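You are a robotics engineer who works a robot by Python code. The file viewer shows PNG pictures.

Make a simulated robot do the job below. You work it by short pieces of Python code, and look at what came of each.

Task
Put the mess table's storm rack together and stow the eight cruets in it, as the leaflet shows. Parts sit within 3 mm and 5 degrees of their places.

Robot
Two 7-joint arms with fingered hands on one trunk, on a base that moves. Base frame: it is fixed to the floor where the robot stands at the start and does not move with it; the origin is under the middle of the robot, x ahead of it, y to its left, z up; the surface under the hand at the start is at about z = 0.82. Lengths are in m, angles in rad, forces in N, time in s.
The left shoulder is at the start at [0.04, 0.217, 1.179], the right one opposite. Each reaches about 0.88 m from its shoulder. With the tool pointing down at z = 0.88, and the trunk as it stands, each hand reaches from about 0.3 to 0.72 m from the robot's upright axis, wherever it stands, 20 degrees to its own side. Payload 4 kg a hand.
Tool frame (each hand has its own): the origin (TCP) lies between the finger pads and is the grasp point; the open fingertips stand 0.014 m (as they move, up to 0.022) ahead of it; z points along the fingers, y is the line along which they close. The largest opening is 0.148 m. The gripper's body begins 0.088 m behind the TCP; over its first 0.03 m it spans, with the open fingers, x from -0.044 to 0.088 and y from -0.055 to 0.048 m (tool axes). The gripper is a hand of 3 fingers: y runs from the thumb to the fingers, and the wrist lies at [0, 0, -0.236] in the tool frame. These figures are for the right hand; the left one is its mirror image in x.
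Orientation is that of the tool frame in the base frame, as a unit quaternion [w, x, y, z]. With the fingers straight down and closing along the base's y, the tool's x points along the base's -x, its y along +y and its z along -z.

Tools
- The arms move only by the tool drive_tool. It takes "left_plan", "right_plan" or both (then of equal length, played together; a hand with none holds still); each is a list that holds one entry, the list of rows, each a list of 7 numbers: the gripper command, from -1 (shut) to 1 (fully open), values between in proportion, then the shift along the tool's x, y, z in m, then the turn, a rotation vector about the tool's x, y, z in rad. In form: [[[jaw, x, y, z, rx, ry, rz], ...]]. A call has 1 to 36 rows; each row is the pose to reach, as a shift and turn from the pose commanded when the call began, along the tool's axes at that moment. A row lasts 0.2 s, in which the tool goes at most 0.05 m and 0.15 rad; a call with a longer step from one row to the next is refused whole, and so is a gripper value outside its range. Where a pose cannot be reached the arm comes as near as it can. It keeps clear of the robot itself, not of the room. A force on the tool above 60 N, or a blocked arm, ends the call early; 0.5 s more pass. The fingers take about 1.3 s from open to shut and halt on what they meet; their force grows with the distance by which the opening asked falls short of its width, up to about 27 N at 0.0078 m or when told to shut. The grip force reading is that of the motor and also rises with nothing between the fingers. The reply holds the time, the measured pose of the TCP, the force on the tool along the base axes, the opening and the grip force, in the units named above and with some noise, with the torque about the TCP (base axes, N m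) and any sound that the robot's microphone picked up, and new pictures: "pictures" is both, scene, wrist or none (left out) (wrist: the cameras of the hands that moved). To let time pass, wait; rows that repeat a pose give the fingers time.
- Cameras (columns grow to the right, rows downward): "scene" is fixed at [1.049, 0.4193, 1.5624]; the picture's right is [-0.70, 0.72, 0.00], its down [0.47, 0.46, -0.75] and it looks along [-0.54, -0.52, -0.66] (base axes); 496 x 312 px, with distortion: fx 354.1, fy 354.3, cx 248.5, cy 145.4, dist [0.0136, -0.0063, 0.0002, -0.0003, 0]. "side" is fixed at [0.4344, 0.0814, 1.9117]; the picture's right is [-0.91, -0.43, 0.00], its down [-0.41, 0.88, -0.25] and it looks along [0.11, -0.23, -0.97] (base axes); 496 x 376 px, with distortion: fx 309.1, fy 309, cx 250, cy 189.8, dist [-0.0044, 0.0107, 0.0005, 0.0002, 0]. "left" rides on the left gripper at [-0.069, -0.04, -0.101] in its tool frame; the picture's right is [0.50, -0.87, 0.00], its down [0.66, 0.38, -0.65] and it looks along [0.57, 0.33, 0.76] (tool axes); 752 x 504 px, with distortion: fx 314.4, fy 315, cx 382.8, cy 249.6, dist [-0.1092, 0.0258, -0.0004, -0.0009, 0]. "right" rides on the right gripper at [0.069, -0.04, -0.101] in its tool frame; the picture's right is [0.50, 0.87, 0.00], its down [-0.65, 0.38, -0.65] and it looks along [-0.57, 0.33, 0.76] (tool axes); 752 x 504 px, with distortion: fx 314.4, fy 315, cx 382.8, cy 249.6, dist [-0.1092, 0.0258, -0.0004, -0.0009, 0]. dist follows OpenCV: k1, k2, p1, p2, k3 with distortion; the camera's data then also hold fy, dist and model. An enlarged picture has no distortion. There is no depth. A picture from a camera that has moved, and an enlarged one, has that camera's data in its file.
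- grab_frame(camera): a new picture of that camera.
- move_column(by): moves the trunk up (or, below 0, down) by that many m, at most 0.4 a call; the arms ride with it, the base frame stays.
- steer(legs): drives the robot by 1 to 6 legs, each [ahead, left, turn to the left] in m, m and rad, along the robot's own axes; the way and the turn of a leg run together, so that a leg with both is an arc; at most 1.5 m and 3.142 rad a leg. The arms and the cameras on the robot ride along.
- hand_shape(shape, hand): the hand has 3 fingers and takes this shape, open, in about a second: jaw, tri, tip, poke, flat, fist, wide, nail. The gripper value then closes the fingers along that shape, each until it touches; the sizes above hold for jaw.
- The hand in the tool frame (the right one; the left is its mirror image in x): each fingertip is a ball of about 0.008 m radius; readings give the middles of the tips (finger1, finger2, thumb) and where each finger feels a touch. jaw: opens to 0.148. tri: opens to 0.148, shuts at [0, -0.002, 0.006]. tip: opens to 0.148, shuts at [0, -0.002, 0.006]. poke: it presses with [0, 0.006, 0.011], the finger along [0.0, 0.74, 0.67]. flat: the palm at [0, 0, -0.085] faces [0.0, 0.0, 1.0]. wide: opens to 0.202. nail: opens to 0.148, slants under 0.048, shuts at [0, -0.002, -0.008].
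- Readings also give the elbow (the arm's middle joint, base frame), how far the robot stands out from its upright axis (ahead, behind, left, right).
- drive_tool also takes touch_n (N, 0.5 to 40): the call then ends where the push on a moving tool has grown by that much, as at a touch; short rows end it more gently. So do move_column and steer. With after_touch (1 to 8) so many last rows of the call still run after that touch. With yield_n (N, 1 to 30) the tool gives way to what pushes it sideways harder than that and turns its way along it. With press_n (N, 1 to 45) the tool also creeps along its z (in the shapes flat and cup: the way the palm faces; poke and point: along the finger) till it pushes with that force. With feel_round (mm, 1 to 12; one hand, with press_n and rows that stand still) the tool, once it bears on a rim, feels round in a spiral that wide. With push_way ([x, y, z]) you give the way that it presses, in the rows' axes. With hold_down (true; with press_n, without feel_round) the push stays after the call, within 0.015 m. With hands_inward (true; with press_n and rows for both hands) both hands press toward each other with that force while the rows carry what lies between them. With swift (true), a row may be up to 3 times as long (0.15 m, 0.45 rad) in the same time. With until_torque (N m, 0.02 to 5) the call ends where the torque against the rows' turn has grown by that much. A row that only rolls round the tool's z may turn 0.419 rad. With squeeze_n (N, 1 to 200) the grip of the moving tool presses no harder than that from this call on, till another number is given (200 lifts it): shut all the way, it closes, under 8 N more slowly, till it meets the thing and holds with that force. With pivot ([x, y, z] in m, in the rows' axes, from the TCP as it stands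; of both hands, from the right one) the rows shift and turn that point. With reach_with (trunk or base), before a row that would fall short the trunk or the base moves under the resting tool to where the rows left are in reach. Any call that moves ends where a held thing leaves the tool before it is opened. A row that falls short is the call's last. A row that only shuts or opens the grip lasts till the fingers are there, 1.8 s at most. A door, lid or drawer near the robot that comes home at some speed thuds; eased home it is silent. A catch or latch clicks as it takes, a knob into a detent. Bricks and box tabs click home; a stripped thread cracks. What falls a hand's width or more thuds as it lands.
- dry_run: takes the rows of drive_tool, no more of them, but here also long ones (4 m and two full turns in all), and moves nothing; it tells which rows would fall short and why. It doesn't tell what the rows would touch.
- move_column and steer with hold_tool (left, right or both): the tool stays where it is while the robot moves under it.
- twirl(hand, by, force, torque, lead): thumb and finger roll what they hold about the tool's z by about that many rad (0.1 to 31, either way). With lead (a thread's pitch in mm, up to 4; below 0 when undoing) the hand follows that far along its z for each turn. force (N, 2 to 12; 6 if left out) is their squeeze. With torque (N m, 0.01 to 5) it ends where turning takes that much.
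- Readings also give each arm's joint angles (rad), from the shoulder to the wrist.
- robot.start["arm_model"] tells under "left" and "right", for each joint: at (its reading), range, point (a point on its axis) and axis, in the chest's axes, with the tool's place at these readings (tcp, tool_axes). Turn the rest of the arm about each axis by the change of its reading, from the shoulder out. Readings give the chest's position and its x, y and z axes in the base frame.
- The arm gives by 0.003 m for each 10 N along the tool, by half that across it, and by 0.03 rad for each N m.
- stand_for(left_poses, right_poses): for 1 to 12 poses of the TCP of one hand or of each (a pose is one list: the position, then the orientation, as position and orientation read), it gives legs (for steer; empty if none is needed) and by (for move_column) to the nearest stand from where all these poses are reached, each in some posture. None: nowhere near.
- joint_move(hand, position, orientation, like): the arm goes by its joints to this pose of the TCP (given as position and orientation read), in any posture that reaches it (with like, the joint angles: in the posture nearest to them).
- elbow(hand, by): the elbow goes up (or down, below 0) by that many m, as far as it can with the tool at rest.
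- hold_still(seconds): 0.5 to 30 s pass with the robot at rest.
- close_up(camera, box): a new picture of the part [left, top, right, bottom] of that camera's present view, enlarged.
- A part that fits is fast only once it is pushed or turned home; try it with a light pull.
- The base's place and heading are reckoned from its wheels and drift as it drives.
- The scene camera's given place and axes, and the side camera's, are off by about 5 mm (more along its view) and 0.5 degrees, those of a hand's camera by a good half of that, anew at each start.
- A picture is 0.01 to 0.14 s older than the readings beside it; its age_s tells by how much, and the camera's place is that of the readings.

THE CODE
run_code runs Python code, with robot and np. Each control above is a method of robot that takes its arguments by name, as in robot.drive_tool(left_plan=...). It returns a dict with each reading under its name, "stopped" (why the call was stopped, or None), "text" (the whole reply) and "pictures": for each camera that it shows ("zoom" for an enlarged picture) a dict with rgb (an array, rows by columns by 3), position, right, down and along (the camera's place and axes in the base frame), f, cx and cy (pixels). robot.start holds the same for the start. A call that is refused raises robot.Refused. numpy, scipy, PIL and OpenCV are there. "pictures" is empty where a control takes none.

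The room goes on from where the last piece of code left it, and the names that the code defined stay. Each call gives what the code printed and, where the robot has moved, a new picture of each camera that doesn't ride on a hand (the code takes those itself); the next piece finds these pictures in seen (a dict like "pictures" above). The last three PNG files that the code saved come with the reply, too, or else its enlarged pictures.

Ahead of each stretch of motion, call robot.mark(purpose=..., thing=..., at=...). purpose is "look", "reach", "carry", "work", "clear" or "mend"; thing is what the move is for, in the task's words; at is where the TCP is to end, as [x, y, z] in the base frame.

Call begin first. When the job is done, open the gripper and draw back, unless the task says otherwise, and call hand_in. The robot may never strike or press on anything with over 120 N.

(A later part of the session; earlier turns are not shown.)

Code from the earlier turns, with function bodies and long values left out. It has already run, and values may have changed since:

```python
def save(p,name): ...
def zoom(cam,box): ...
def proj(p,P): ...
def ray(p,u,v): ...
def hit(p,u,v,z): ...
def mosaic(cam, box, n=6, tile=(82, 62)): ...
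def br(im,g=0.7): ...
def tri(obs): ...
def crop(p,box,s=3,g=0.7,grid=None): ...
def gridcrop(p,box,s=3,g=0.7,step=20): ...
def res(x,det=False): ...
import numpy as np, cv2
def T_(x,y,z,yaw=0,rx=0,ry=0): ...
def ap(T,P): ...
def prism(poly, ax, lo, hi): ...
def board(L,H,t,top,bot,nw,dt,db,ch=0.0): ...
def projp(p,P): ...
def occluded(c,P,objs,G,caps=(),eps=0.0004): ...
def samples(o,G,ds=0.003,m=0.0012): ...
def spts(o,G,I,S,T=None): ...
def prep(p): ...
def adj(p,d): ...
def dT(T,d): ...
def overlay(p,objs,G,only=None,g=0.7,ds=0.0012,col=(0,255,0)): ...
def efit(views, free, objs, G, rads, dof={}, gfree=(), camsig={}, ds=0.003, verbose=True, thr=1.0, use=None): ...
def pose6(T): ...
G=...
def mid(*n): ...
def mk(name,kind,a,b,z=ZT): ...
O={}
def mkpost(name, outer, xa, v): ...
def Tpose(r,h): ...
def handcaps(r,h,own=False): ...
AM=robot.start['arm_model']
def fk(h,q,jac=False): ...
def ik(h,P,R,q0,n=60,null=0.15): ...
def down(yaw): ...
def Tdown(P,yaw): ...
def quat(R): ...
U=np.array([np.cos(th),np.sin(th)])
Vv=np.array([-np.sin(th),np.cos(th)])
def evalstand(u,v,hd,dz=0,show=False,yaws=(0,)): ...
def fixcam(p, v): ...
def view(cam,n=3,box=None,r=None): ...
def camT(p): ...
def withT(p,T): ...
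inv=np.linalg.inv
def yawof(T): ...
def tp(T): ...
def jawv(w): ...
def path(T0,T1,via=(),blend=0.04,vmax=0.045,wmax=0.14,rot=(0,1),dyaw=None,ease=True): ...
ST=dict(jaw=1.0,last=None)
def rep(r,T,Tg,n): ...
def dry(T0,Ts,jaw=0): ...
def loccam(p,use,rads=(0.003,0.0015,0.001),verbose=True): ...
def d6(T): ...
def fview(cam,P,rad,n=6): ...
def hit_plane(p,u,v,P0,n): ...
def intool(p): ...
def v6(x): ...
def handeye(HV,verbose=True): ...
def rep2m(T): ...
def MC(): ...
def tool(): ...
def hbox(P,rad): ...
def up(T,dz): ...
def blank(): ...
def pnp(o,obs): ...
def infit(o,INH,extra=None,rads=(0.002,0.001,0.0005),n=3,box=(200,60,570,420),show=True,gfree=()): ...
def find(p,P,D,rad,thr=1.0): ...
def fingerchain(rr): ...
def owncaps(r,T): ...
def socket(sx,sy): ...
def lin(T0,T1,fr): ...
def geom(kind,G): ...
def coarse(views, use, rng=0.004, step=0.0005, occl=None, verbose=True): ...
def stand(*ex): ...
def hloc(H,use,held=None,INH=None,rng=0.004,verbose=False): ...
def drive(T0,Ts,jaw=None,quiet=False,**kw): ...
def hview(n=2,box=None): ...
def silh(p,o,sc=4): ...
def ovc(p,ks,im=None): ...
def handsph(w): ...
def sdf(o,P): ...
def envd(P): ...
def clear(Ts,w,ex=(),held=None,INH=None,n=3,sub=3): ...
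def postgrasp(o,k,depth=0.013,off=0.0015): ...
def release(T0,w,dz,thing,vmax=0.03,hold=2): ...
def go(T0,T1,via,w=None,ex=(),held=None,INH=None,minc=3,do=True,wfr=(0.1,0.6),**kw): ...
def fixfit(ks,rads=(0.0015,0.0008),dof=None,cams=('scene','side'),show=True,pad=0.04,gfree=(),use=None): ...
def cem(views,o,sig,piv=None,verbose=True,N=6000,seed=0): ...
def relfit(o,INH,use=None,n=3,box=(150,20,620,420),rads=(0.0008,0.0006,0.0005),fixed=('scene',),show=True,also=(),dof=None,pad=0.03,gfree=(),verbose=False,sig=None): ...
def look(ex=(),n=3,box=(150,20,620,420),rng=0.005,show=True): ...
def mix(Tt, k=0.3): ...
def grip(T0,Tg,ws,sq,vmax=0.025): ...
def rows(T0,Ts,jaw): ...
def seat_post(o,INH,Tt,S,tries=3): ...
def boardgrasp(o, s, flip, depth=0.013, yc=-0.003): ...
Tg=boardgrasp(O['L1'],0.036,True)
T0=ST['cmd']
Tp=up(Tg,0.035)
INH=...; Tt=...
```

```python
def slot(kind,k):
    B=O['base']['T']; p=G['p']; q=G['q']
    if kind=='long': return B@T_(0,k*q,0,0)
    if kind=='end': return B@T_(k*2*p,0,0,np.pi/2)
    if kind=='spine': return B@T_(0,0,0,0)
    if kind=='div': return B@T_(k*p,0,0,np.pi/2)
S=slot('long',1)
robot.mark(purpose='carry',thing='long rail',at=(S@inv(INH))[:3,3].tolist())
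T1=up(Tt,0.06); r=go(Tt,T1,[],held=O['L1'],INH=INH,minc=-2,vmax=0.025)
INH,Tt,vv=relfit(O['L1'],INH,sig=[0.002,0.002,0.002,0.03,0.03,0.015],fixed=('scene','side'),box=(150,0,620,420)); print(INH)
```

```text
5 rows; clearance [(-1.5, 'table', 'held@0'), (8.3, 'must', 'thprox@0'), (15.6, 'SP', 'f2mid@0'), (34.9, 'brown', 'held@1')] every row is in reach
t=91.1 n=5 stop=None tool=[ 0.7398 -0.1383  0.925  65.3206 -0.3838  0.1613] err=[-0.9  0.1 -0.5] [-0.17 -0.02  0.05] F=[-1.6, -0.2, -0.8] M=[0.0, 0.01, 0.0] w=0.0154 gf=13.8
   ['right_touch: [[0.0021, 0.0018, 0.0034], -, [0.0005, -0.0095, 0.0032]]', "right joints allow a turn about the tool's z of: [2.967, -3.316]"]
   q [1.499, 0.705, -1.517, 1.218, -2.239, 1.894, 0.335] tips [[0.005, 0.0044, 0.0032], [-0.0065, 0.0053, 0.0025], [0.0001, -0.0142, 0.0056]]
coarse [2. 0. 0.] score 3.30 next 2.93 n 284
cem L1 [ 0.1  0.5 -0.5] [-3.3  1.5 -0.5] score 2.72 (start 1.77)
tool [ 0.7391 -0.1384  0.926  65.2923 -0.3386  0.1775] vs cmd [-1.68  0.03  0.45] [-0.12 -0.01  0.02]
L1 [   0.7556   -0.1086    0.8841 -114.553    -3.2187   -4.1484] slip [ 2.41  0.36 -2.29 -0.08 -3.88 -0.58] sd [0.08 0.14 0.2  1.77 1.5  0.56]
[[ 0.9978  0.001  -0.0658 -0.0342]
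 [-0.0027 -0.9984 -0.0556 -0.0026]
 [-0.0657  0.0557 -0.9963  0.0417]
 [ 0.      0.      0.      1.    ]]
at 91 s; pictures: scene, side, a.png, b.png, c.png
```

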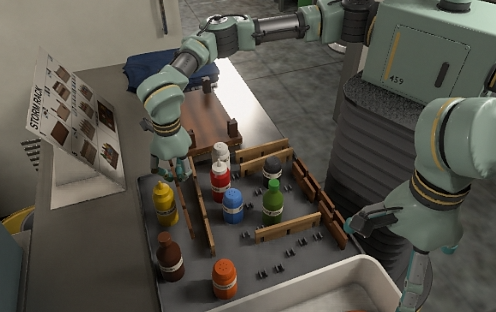

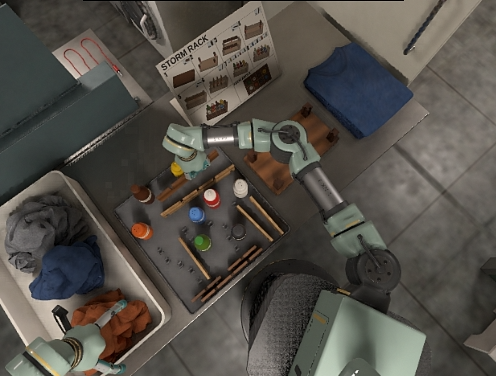

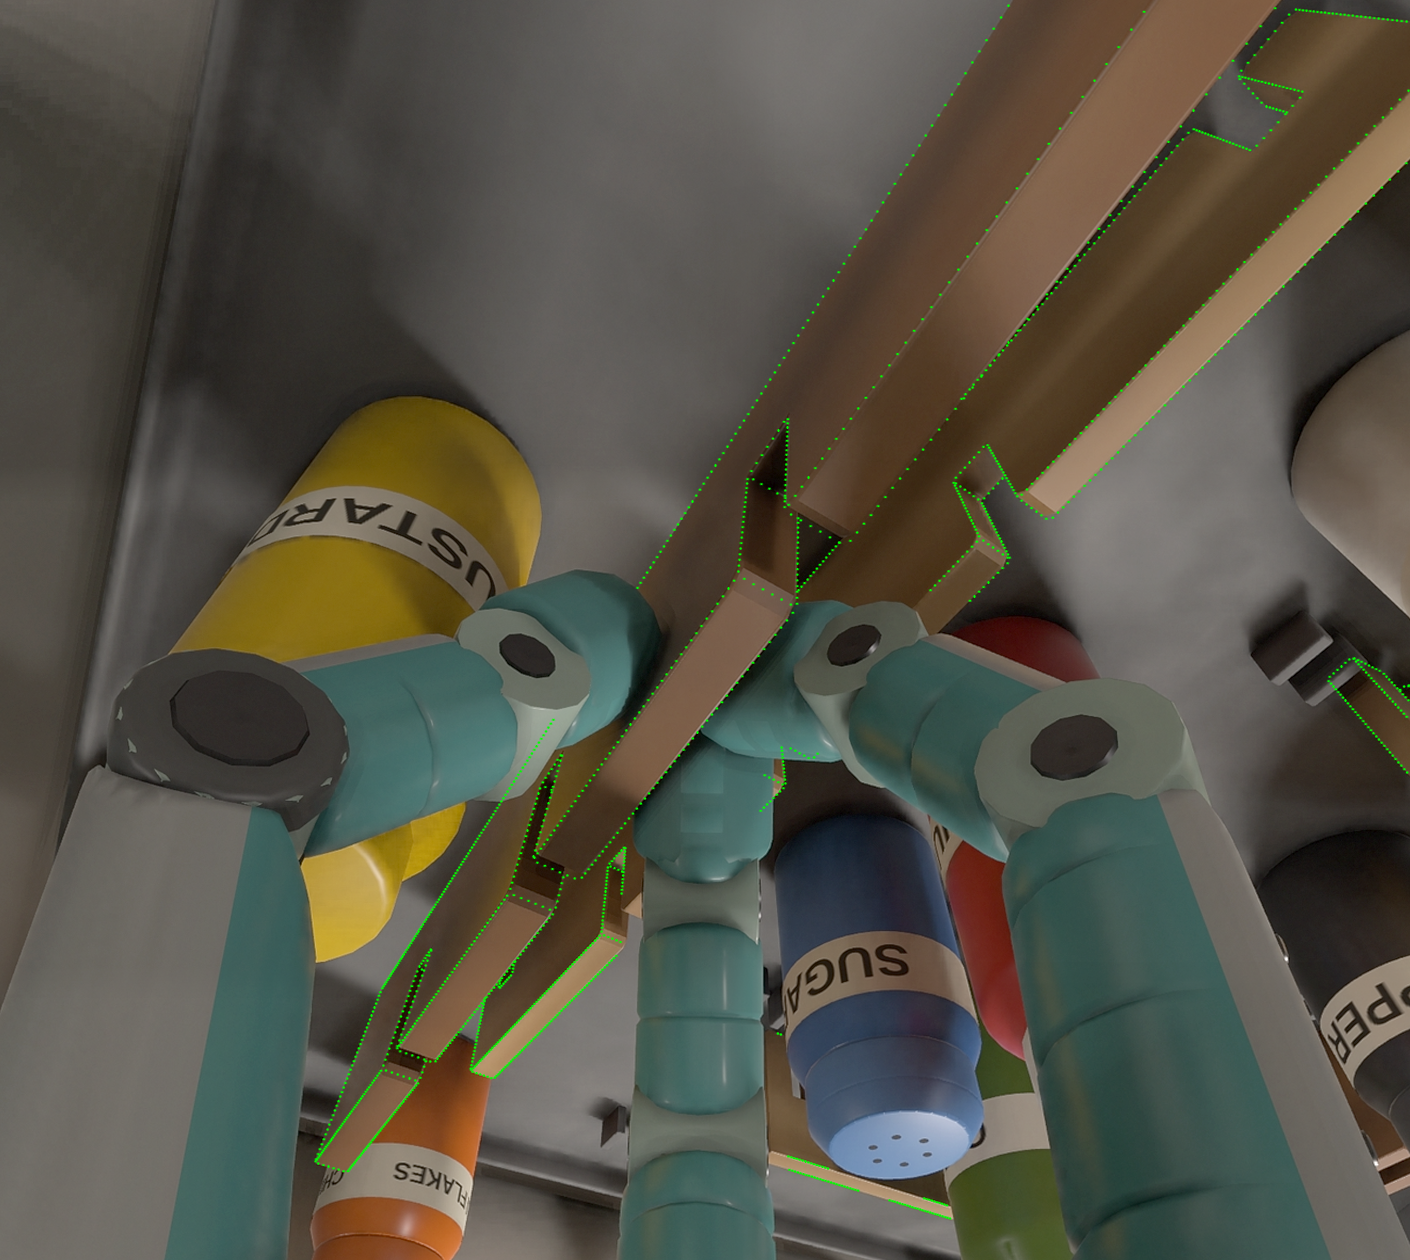

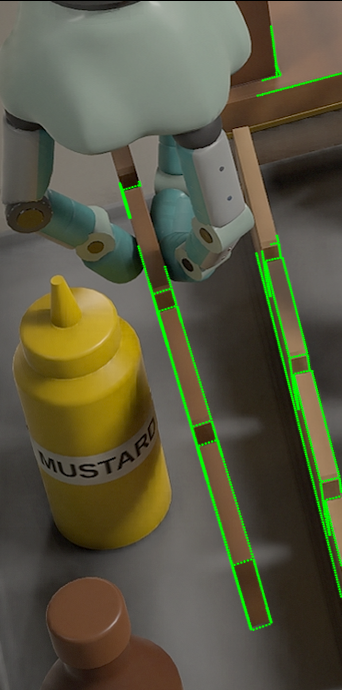

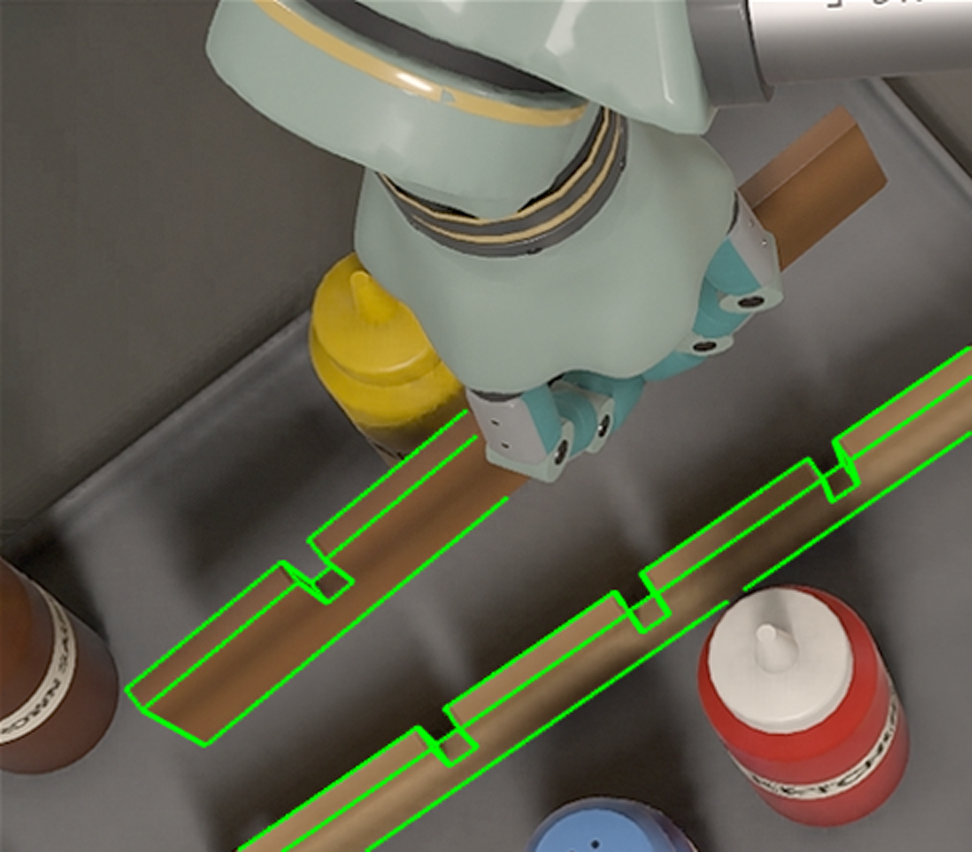

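```python
def go(T0,T1,via,w=None,ex=(),held=None,INH=None,minc=3,do=True,wfr=(0.1,0.6),dk={},**kw):
    Ts=path(T0,T1,via=via,**kw); w0=(ST['jaw']+1)*0.074; w=w0 if w is None else w
    Wd=np.interp(np.arange(1,len(Ts)+1)/len(Ts),wfr,[w0,w])
    c=clear([T0]+Ts,np.r_[w0,Wd],ex=ex,held=held,INH=INH,n=4); d=robot.dry_run(right_plan=[rows(T0,Ts,0)])['text'].split('\n')[0]
    print(len(Ts),'rows; clearance',c,d)
    if not do: return
    assert c[0][0]>=minc and d.startswith('every'), 'not driven'
    return drive(T0,Ts,[jawv(x) for x in Wd] if abs(w-w0)>1e-6 else None,**dk)
def handcaps(r,h,own=False):
    T=ST['cmd'] if h=='right' else Tpose(r,h); m=1 if h=='right' else -1
    C=[(a,b,rr+0.003) for a,b,rr in owncaps(r,T)] if h=='right' else [(ap(T,[0,0,-0.09]),ap(T,t),0.02) for t in r['left_fingertips']]
    C+=[(ap(T,[0,0,-0.115]),ap(T,[0,0,-0.125]),0.05),(ap(T,[0,0,-0.15]),ap(T,[0,0,-0.19]),0.042),(ap(T,[0,0,-0.22]),ap(T,[0,0,-0.25]),0.058),(ap(T,[m*0.03,-0.02,-0.115]),ap(T,[m*0.073,-0.042,-0.106]),0.018),(ap(T,[0,0,-0.236]),np.array(r[h+'_elbow']),0.052)]
    e=np.array(r[h+'_elbow']); sh=np.array(r['chest position'])+np.array(r['chest axes']).T@np.array(AM[h]['point'][1]); C+=[(e,e+[0,0,0.001],0.07),(e,sh,0.05)]
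    return C
def postslot(a,b):   # slot between the grooves of two posts, as they stand
    A=ap(O[a]['T'],[0,0,G['hp']]); B=ap(O[b]['T'],[0,0,G['hp']]); c=(A+B)/2; d=B-A
    return T_(c[0],c[1],O['base']['T'][2,3],np.arctan2(d[1],d[0]))
S=postslot('P1','P4'); print(d6(inv(slot('long',1))@S))
T1=up(S,0.054+0.016)@inv(INH); print(tp(T1))
r=go(Tt,T1,[Tt[:3,3]+[-0.008,0,0.055],Tt[:3,3]+np.r_[-0.16*Vv-0.025*U,0.06],T1[:3,3]+[0,0,0.025]],held=O['L1'],INH=INH,vmax=0.03,rot=(0.1,0.6),dk=dict(squeeze_n=20))
INH,Tt,vv=relfit(O['L1'],INH,sig=[0.002,0.002,0.002,0.04,0.04,0.015],fixed=('scene','side'),box=(150,0,620,420)); print('vs slot',d6(inv(S)@O['L1']['T']))
```

```text
[-0.092   0.3164  0.      0.      0.     -0.0371]
[ 0.5244 -0.4329  0.9565 66.9914  2.2288 -4.4102]
17 rows; clearance [(10.7, 'must', 'held@0'), (15.7, 'P4', 'held@17'), (15.8, 'P1', 'held@17'), (31.0, 'SP', 'held@0')] every row is in reach
t=95.9 n=17 stop=None tool=[ 0.5246 -0.4308  0.952  67.3533  2.2762 -4.2185] err=[ 0.2  2.1 -4.5] [0.02 0.18 0.36] F=[0.6, 0.3, -0.3] M=[-0.05, 0.0, 0.01] w=0.0132 gf=7.2
   ['right_touch: [[0.0037, 0.0022, 0.0038], [-0.0058, 0.0025, 0.0035], [-0.0002, -0.0078, 0.0047]]', "right joints allow a turn about the tool's z of: [3.142, -2.793]"]
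   q [1.536, 1.524, -1.532, 1.477, -2.096, 1.81, -0.222] tips [[0.0055, 0.006, 0.0033], [-0.0082, 0.0056, 0.0026], [0.0001, -0.0142, 0.0056]]
coarse [ 1.  -1.   2.5] score 3.48 next 3.14 n 555
cem L1 [ 0.   0.  -0.4] [-3.4  2.4 -0.1] score 2.57 (start 1.82)
tool [ 0.5247 -0.4309  0.9528 67.2262  2.4024 -4.2668] vs cmd [ 0.33  1.95 -3.72] [0.16 0.13 0.24]
L1 [   0.5414   -0.4011    0.9102 -112.5771   -0.9951   -4.2594] slip [ 3.01 -0.7  -3.49 -0.81 -4.35 -0.01] sd [0.08 0.16 0.2  1.59 1.46 0.51]
vs slot [ 1.0065 -1.4299 62.825  -0.9847 -4.2618  0.2413]
at 96 s; pictures: scene, side, a.png, b.png, c.png
```

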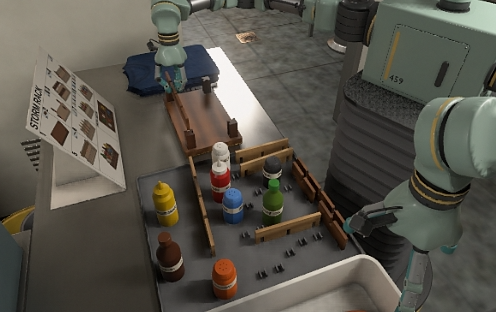

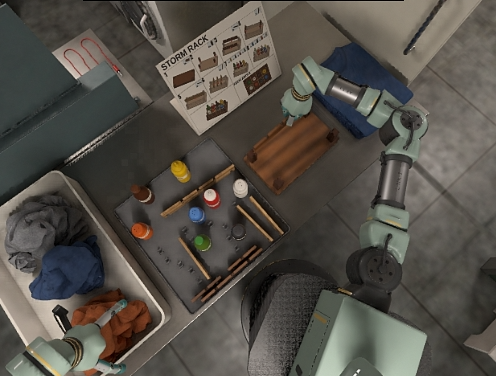

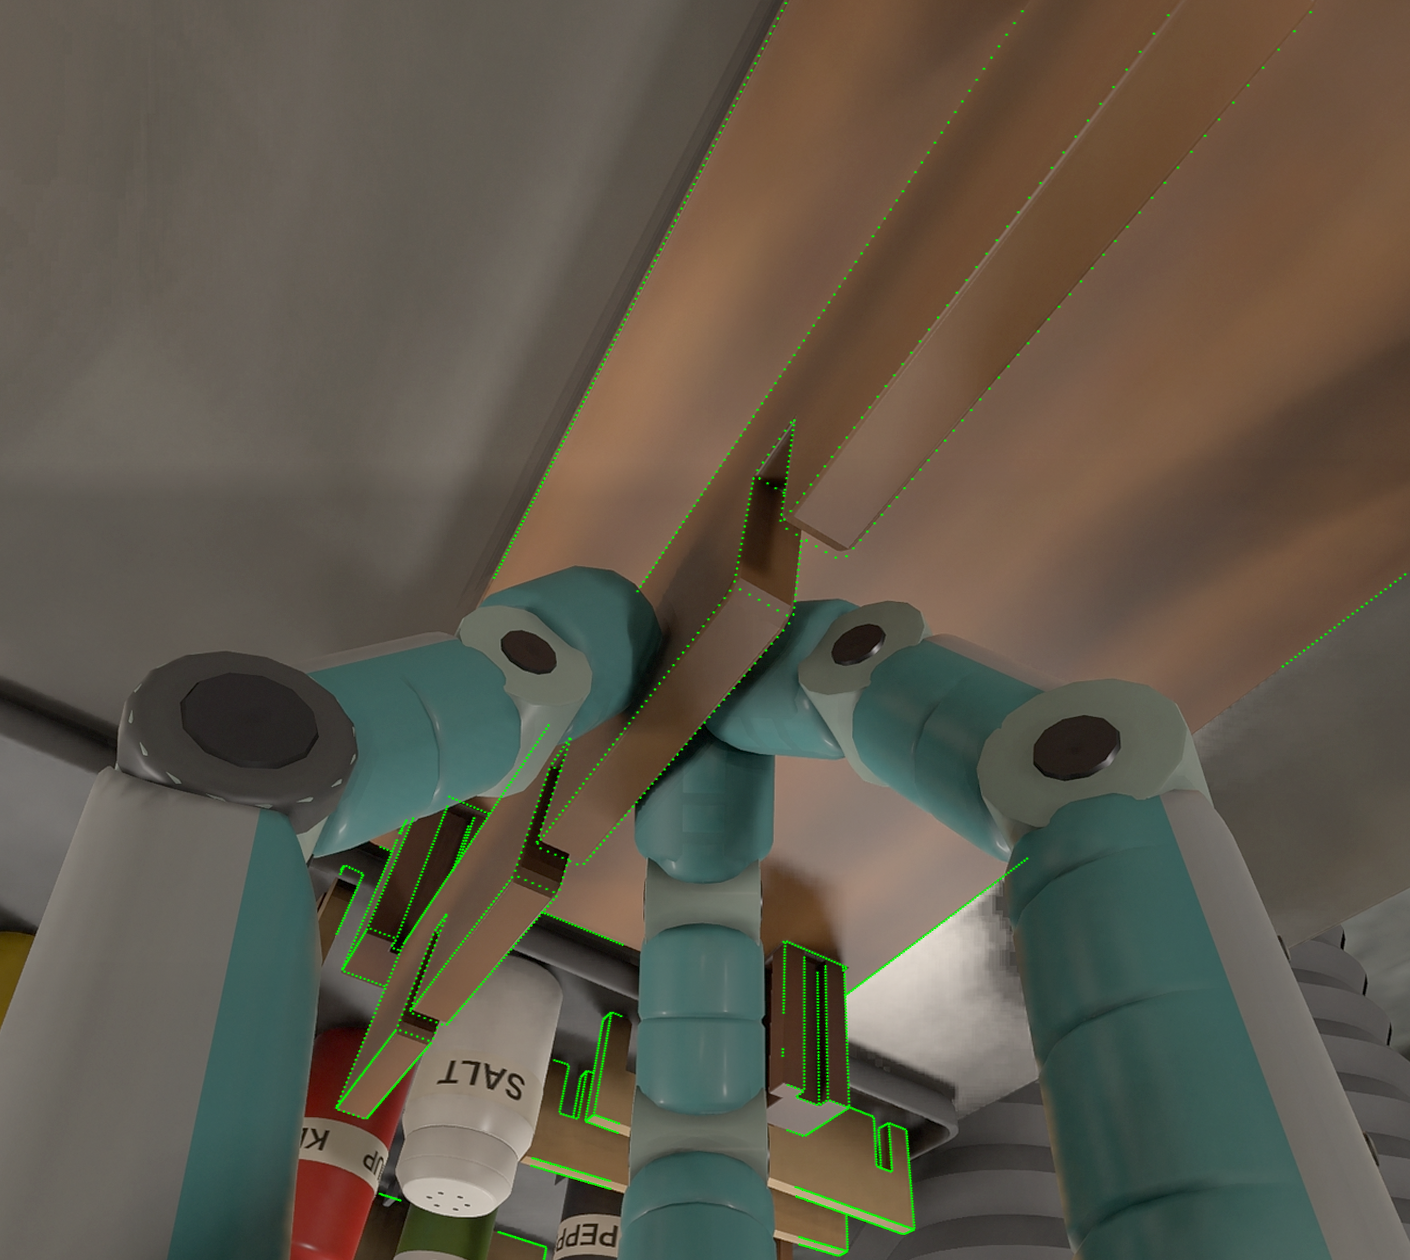

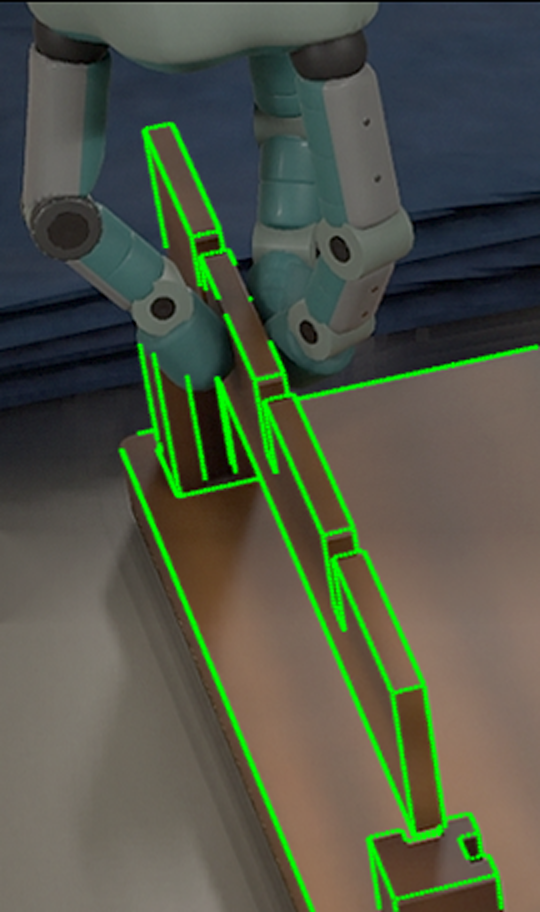

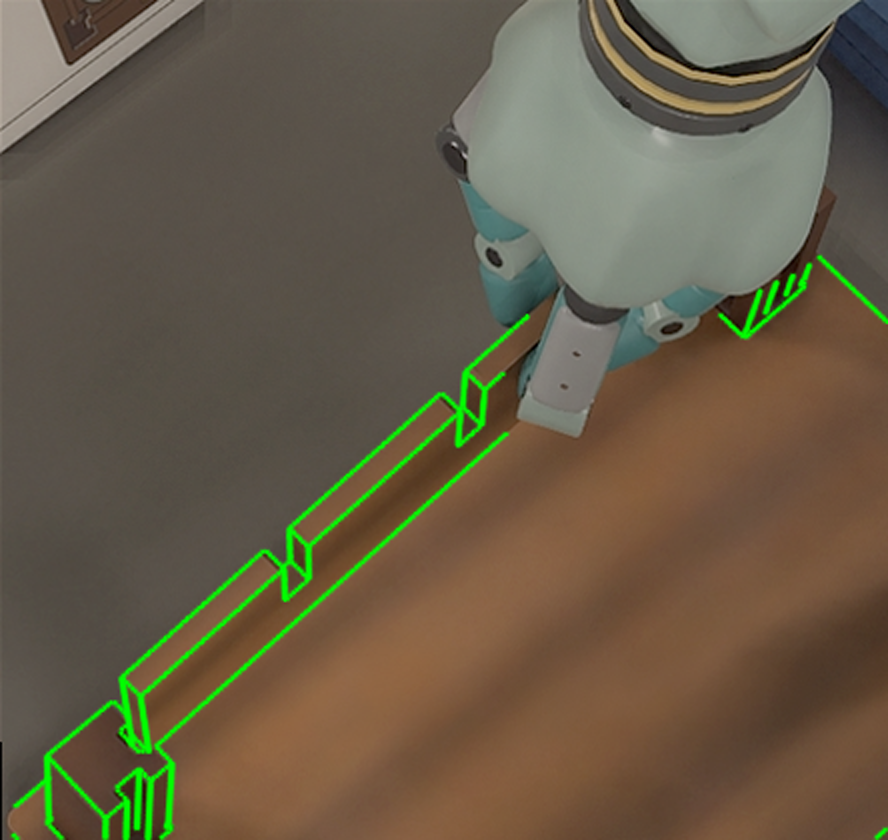

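```python
def ends(o,S):
    L={'long':G['Ll'],'end':G['Le'],'spine':G['Ls'],'div':G['Ld']}[o['kind']]/2; D=inv(S)@o['T']; E=ap(D,[[-L,0,0],[L,0,0]])-[[-L,0,0],[L,0,0]]
    print('ends(-x,+x) mm',(E*1000).round(2).tolist(),'roll,pitch,yaw',d6(D)[3:].round(2)); return E*1000
BS=[0.0015,0.0015,0.0015,0.03,0.03,0.012]
def bfit(o,INH,show=True,sig=BS,**kw): return relfit(o,INH,sig=sig,fixed=('scene','side'),box=(150,0,620,420),show=show,**kw)
ends(O['L1'],S)
robot.mark(purpose='mend',thing='long rail',at=Tt[:3,3].tolist())
r=drive(Tt,[Tt],jawv(0.004),squeeze_n=22)
INH,Tt,vv=bfit(O['L1'],INH); E=ends(O['L1'],S)
```

```text
ends(-x,+x) mm [[1.36, -2.05, 53.39], [0.65, -0.81, 72.26]] roll,pitch,yaw [-0.98 -4.26  0.24]
t=96.5 n=1 stop=None tool=[ 0.5245 -0.4307  0.9519 67.3841  2.2894 -4.2119] err=[-0.2  0.2 -0.8] [-0.12  0.05  0.15] F=[-1.6, -0.2, -0.1] M=[0.0, 0.01, -0.01] w=0.0139 gf=22.1
   ['right_mean force: [-0.23, -0.03, -0.75]', 'right_touch: [-, -, [0.0, -0.0074, 0.0046]]', "right joints allow a turn about the tool's z of: [3.142, -2.793]"]
   q [1.536, 1.524, -1.532, 1.477, -2.096, 1.81, -0.223] tips [[0.0049, 0.0047, 0.0034], [-0.0058, 0.0053, 0.0023], [0.0003, -0.0127, 0.005]]
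coarse [0. 0. 0.] score 3.70 next 3.47 n 529
cem L1 [-0.1  0.8  0.3] [-1.3 -1.3 -0.6] score 2.77 (start 1.86)
tool [ 0.525  -0.4307  0.953  67.3056  2.3814 -4.2549] vs cmd [0.29 0.18 0.2 ] [-0.03  0.01  0.08]
L1 [   0.5429   -0.4016    0.9105 -113.2407    0.7943   -5.0598] slip [ 0.12  1.34  0.14  1.73 -0.77 -0.74] sd [0.08 0.14 0.19 1.5  1.43 0.49]
ends(-x,+x) mm [[1.34, 0.92, 51.93], [0.35, -0.78, 74.35]] roll,pitch,yaw [ 0.78 -5.06 -0.35]
at 97 s; pictures: scene, side, a.png, b.png, c.png
```

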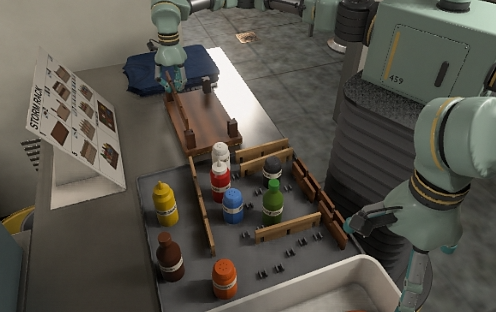

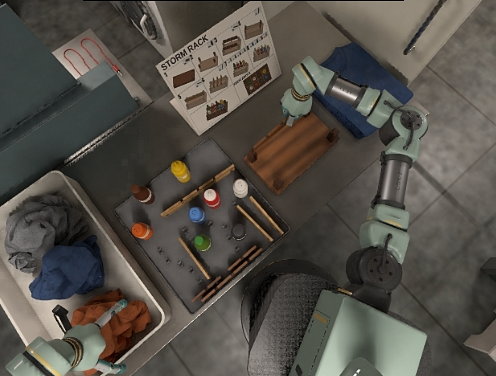

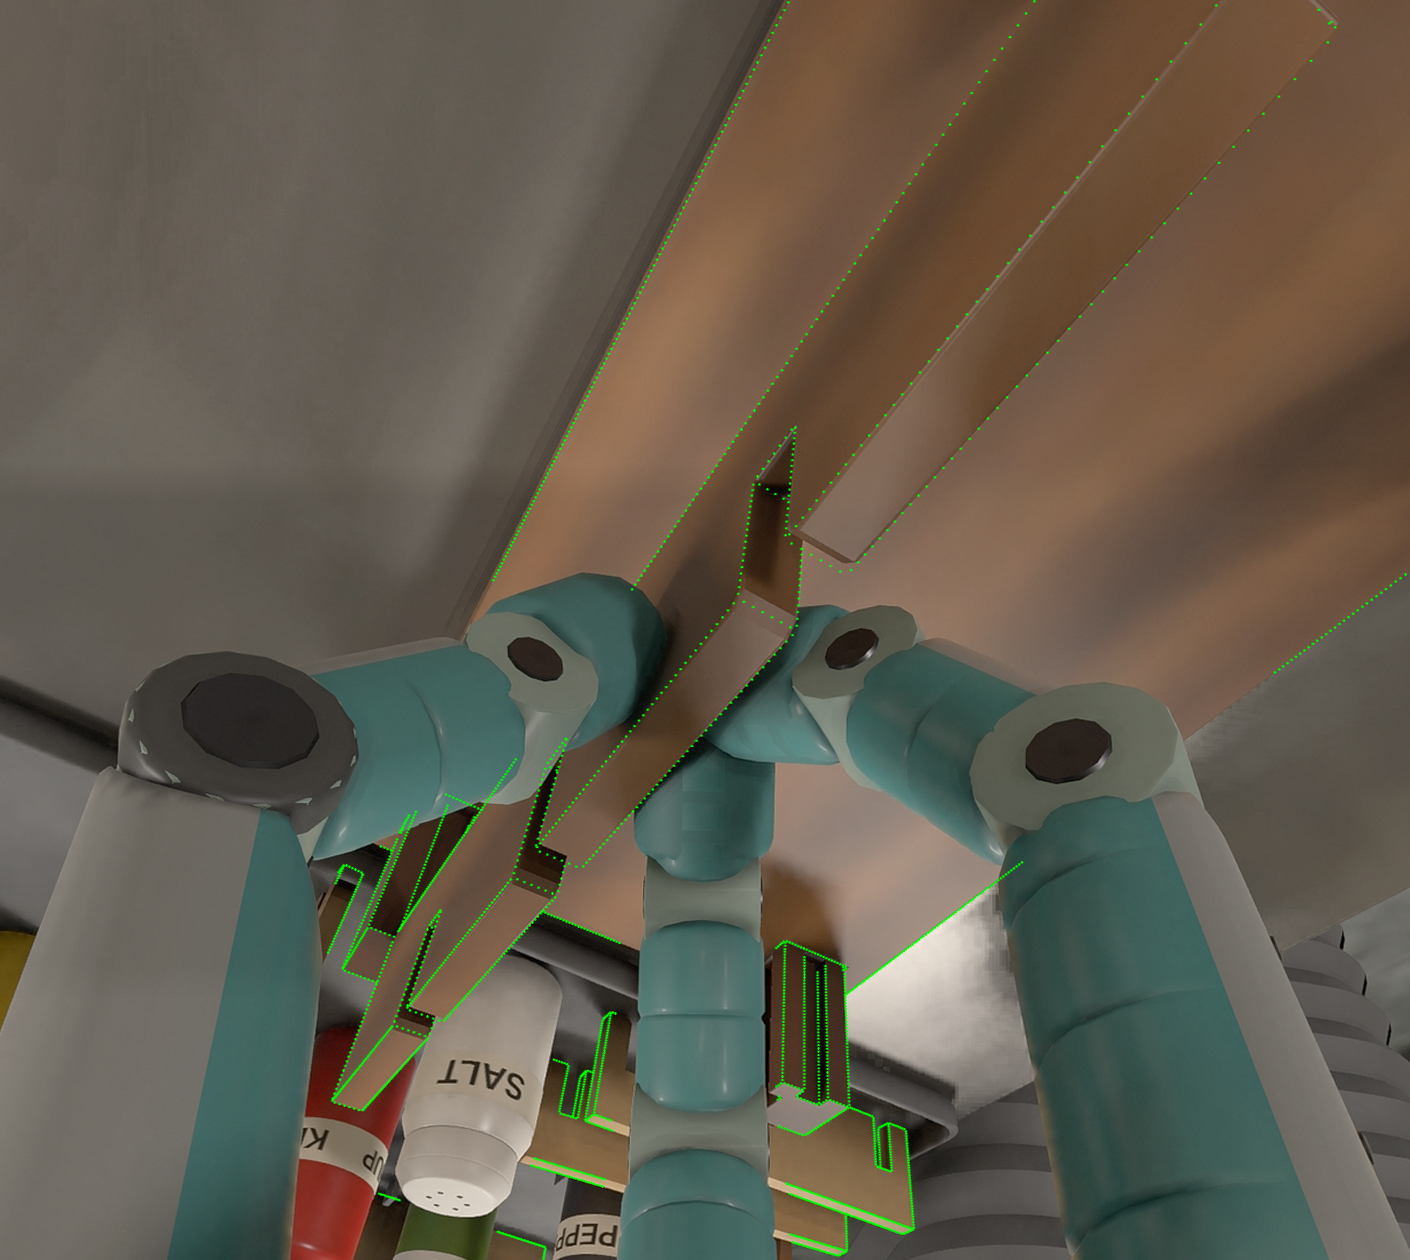

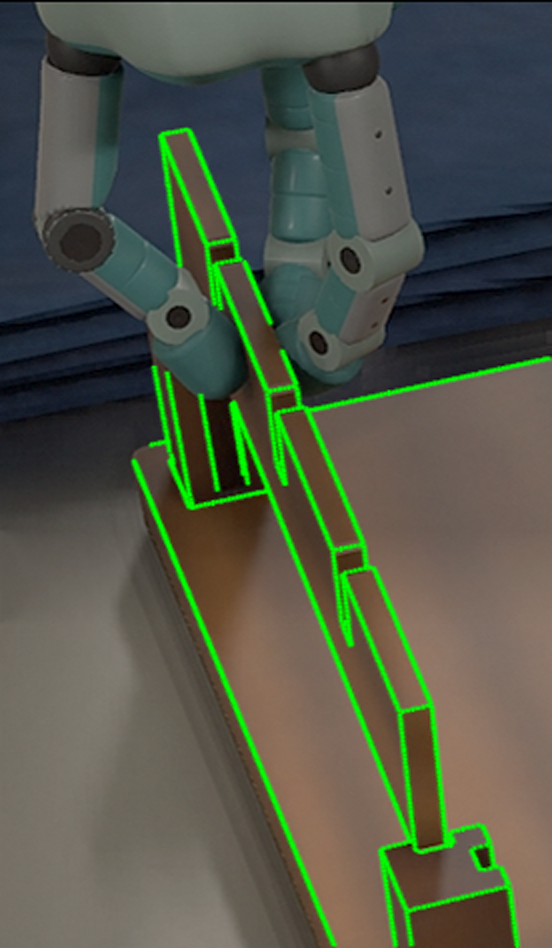

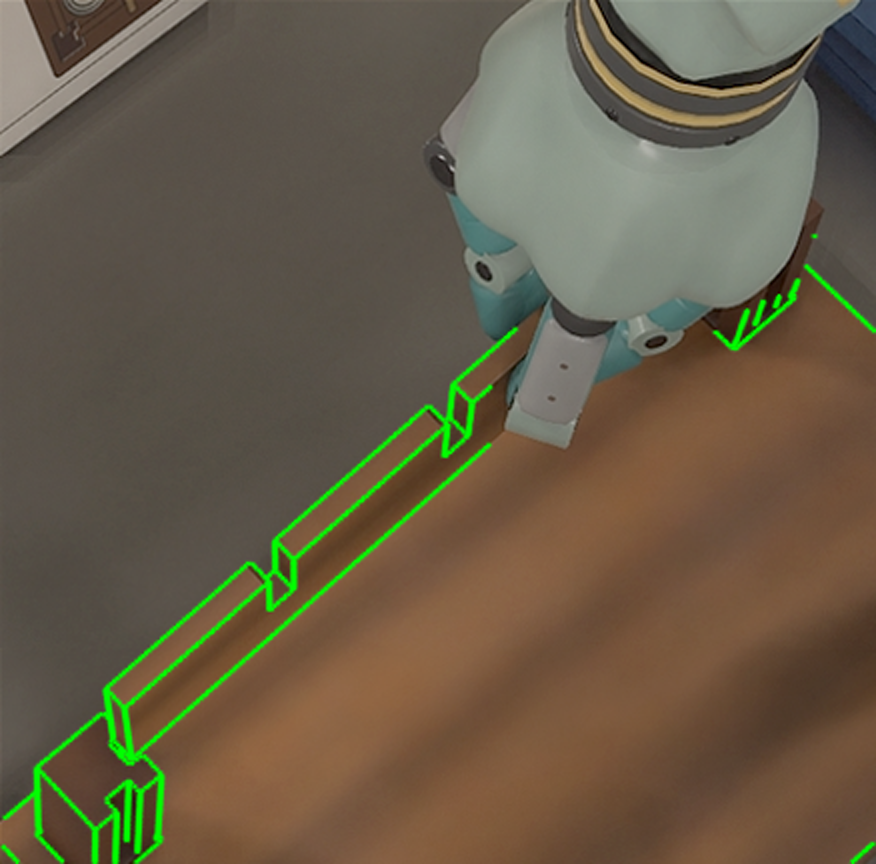

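```python
def bpose(S,L,zl,zr,dx=0,dy=0): return S@T_(dx,dy,(zl+zr)/2,0,0,-np.arcsin((zr-zl)/L))
robot.mark(purpose='carry',thing='long rail',at=(S@inv(INH))[:3,3].tolist())
T1=bpose(S,G['Ll'],0.049,0.057)@inv(INH)
r=drive(Tt,lin(Tt,T1,[0.25,0.6,0.88,1]))
INH,Tt,vv=bfit(O['L1'],INH); E=ends(O['L1'],S)
```

```text
t=97.7 n=4 stop=None tool=[ 0.5247 -0.4357  0.9416 67.246   5.7336 -5.1165] err=[-0.4 -3.2  0.6] [ 0.05 -0.31 -0.24] F=[0.0, -0.6, -1.3] M=[-0.03, 0.05, 0.01] w=0.0132 gf=21.7
   ['right_touch: [-, -, [0.0, -0.0075, 0.0043]]', "right joints allow a turn about the tool's z of: [3.142, -2.618]"]
   q [1.504, 1.518, -1.539, 1.408, -1.998, 1.751, -0.265] tips [[0.0049, 0.0047, 0.0034], [-0.0058, 0.0053, 0.0023], [0.0003, -0.0127, 0.005]]
coarse [-2.5  0.   0. ] score 3.27 next 3.14 n 522
cem L1 [-0.3 -0.1 -0.4] [-0.  -0.   0.3] score 2.79 (start 2.29)
tool [ 0.5268 -0.434   0.9418 67.2193  5.6983 -5.0176] vs cmd [ 1.75 -1.53  0.87] [ 0.01 -0.2  -0.27]
L1 [   0.5447   -0.4024    0.9011 -112.7067    0.2501   -1.7754] slip [ 0.25 -0.41 -0.2   0.08 -0.06  0.42] sd [0.08 0.15 0.19 1.52 1.43 0.49]
ends(-x,+x) mm [[1.0, 1.77, 49.81], [0.88, 2.43, 57.69]] roll,pitch,yaw [ 0.25 -1.78  0.15]
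at 98 s; pictures: scene, side, a.png, b.png, c.png
```

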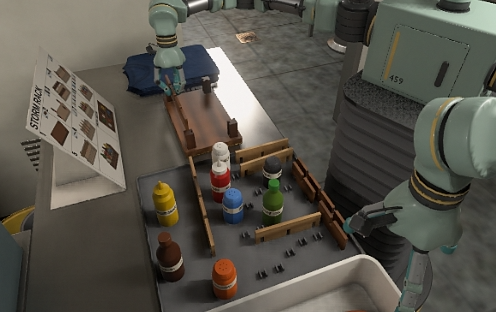

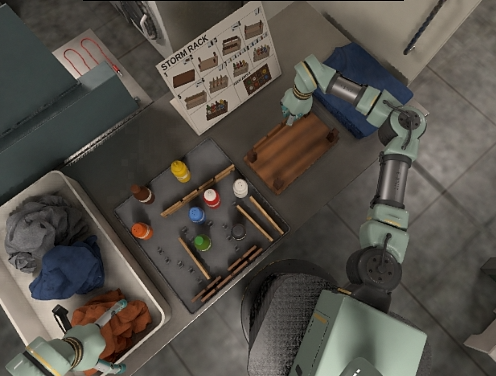

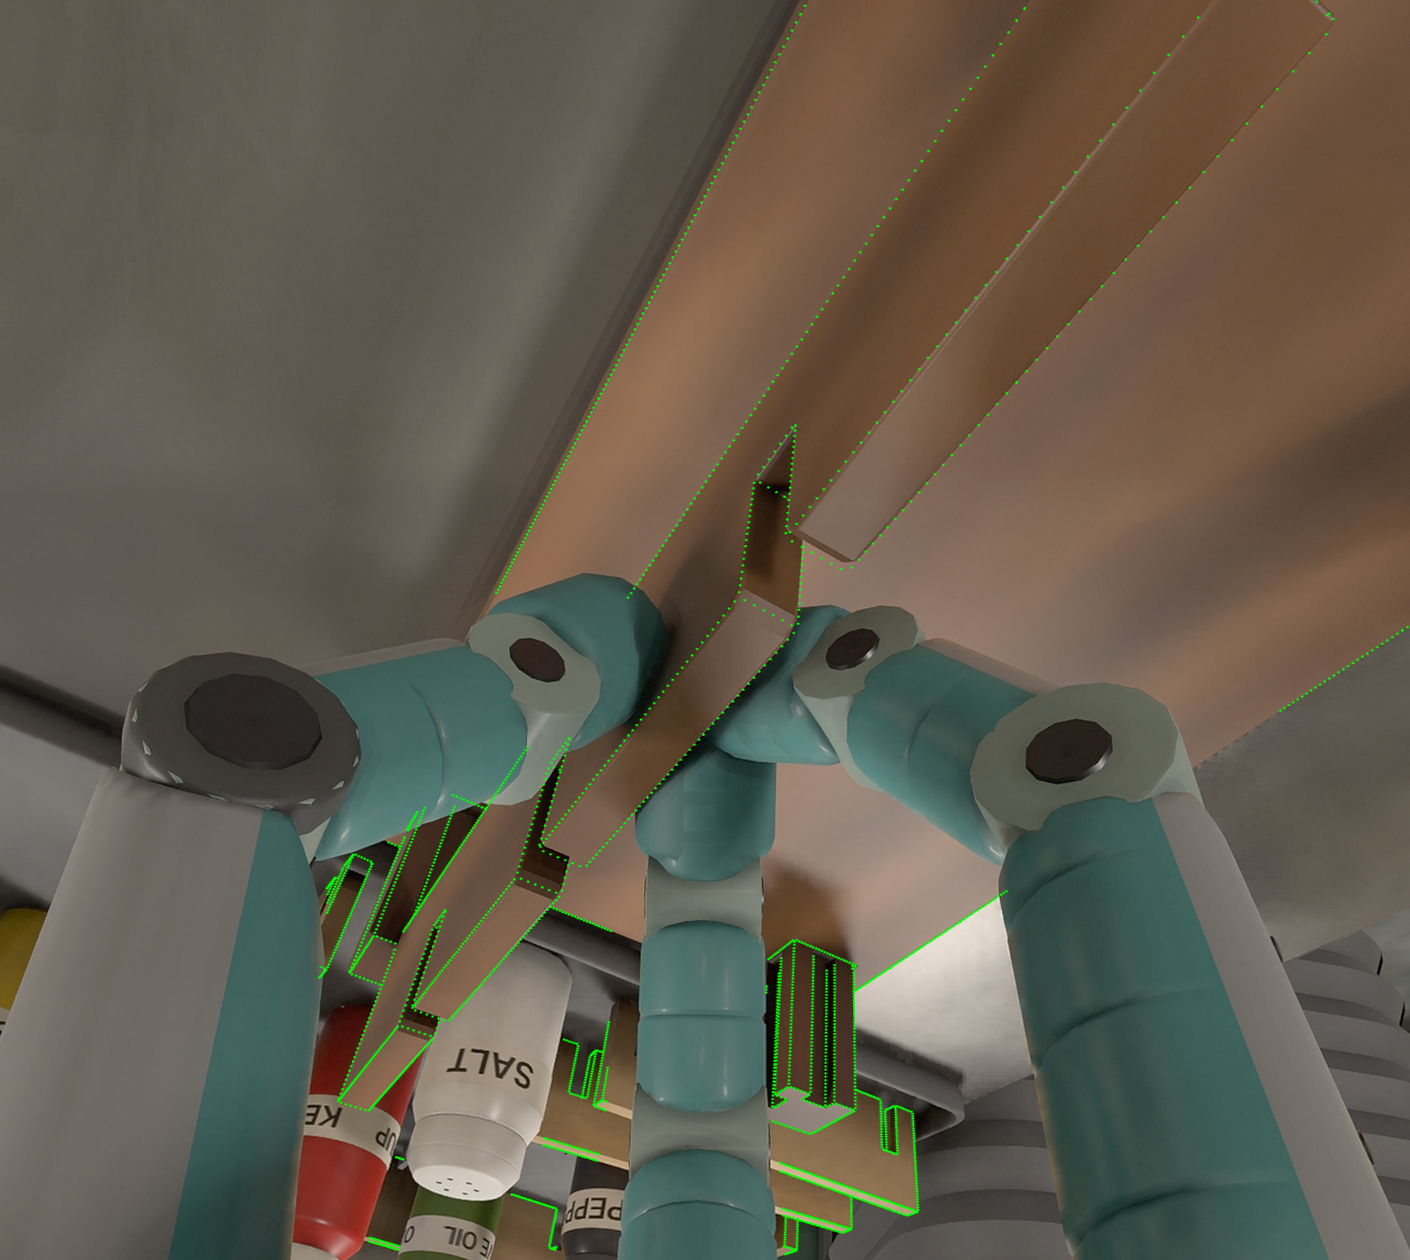

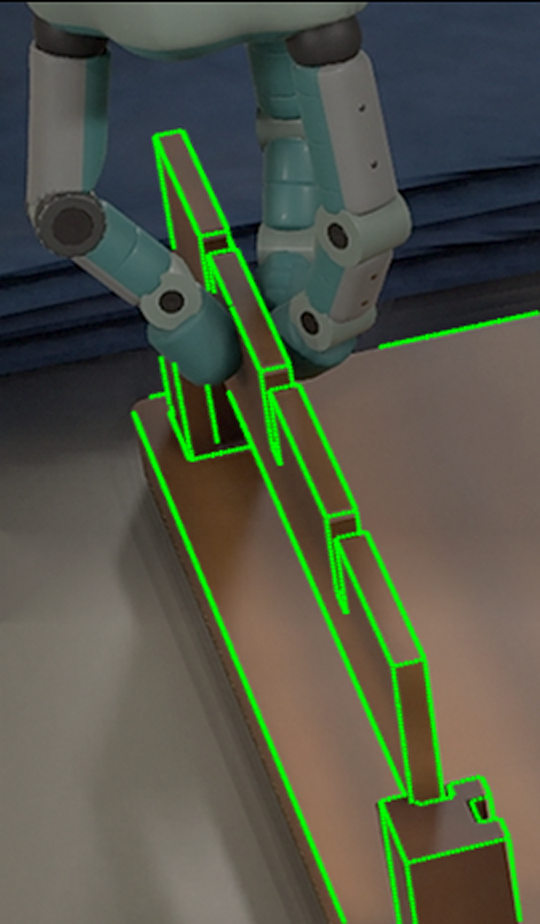

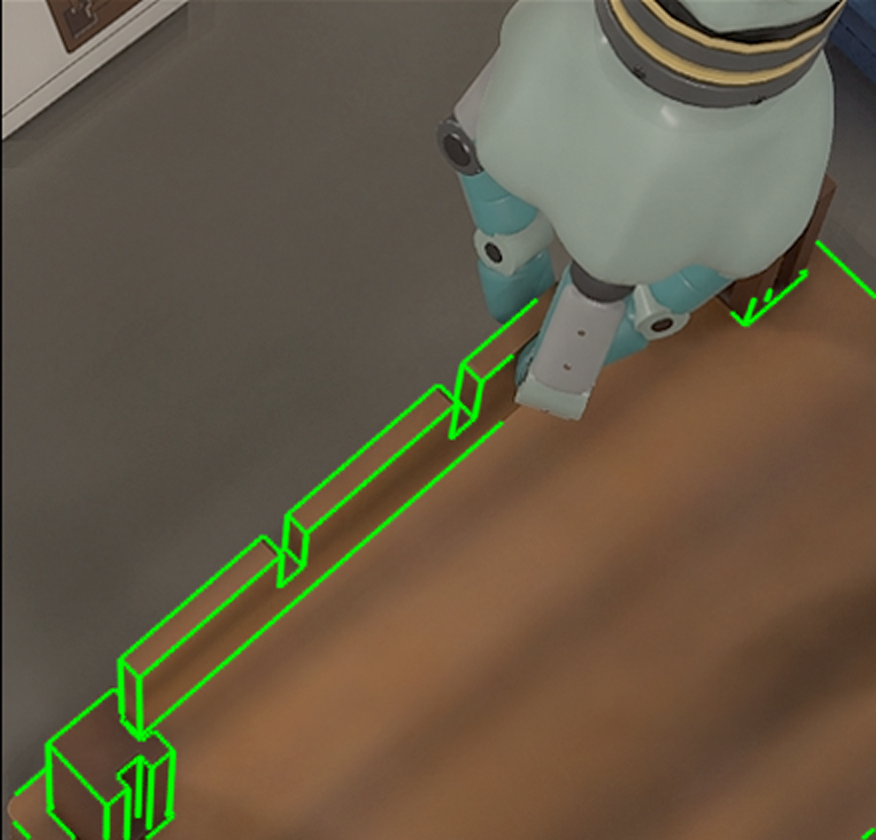

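```python
def shift(T,S,d):
    T1=T.copy(); T1[:3,3]+=S[:3,:3]@(np.array(d)/1000); return T1
T1=shift(Tt,S,[-0.9,-2.2,-1.0])
r=drive(Tt,lin(Tt,T1,[0.7,1]))
INH,Tt,vv=bfit(O['L1'],INH,show=False); E=ends(O['L1'],S); blank()
```

```text
t=98.4 n=2 stop=None tool=[ 0.525  -0.4327  0.9404 67.1331  5.7192 -5.1331] err=[-0.1 -0.4 -0.4] [ 0.03 -0.11 -0.08] F=[0.6, -0.4, -0.2] M=[0.0, 0.0, -0.02] w=0.0132 gf=22.4
   ['right_touch: [-, -, [-0.0003, -0.0086, 0.0034]]', "right joints allow a turn about the tool's z of: [3.142, -2.618]"]
   q [1.501, 1.524, -1.541, 1.419, -1.997, 1.745, -0.257] tips [[0.0049, 0.0047, 0.0034], [-0.0058, 0.0053, 0.0023], [0.0003, -0.0127, 0.005]]
coarse [-0.5  0.   0. ] score 3.71 next 3.36 n 544
cem L1 [0.1 0.2 0.1] [ 0.2 -0.  -0.2] score 2.78 (start 2.65)
tool [ 0.5252 -0.4329  0.9407 67.1483  5.7294 -5.0927] vs cmd [ 0.11 -0.64 -0.09] [ 0.04 -0.07 -0.07]
L1 [   0.5435   -0.4012    0.9002 -112.9524    0.3282   -1.637 ] slip [-0.22  0.15  0.17  0.02  0.08 -0.18] sd [0.08 0.15 0.18 1.48 1.44 0.49]
ends(-x,+x) mm [[0.38, 0.69, 49.23], [0.28, 0.26, 56.5]] roll,pitch,yaw [ 0.33 -1.64 -0.09]
at 98 s; pictures: scene, side, a.png
```

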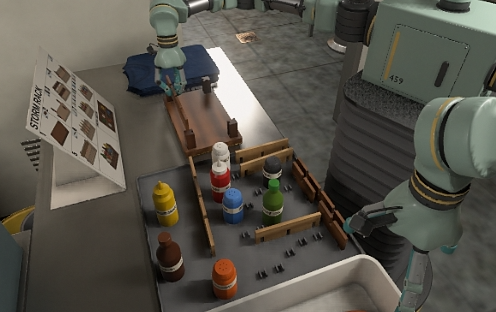

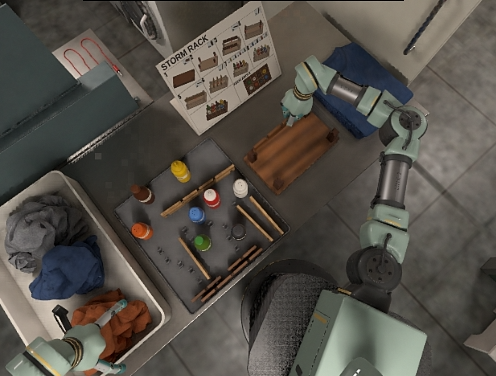

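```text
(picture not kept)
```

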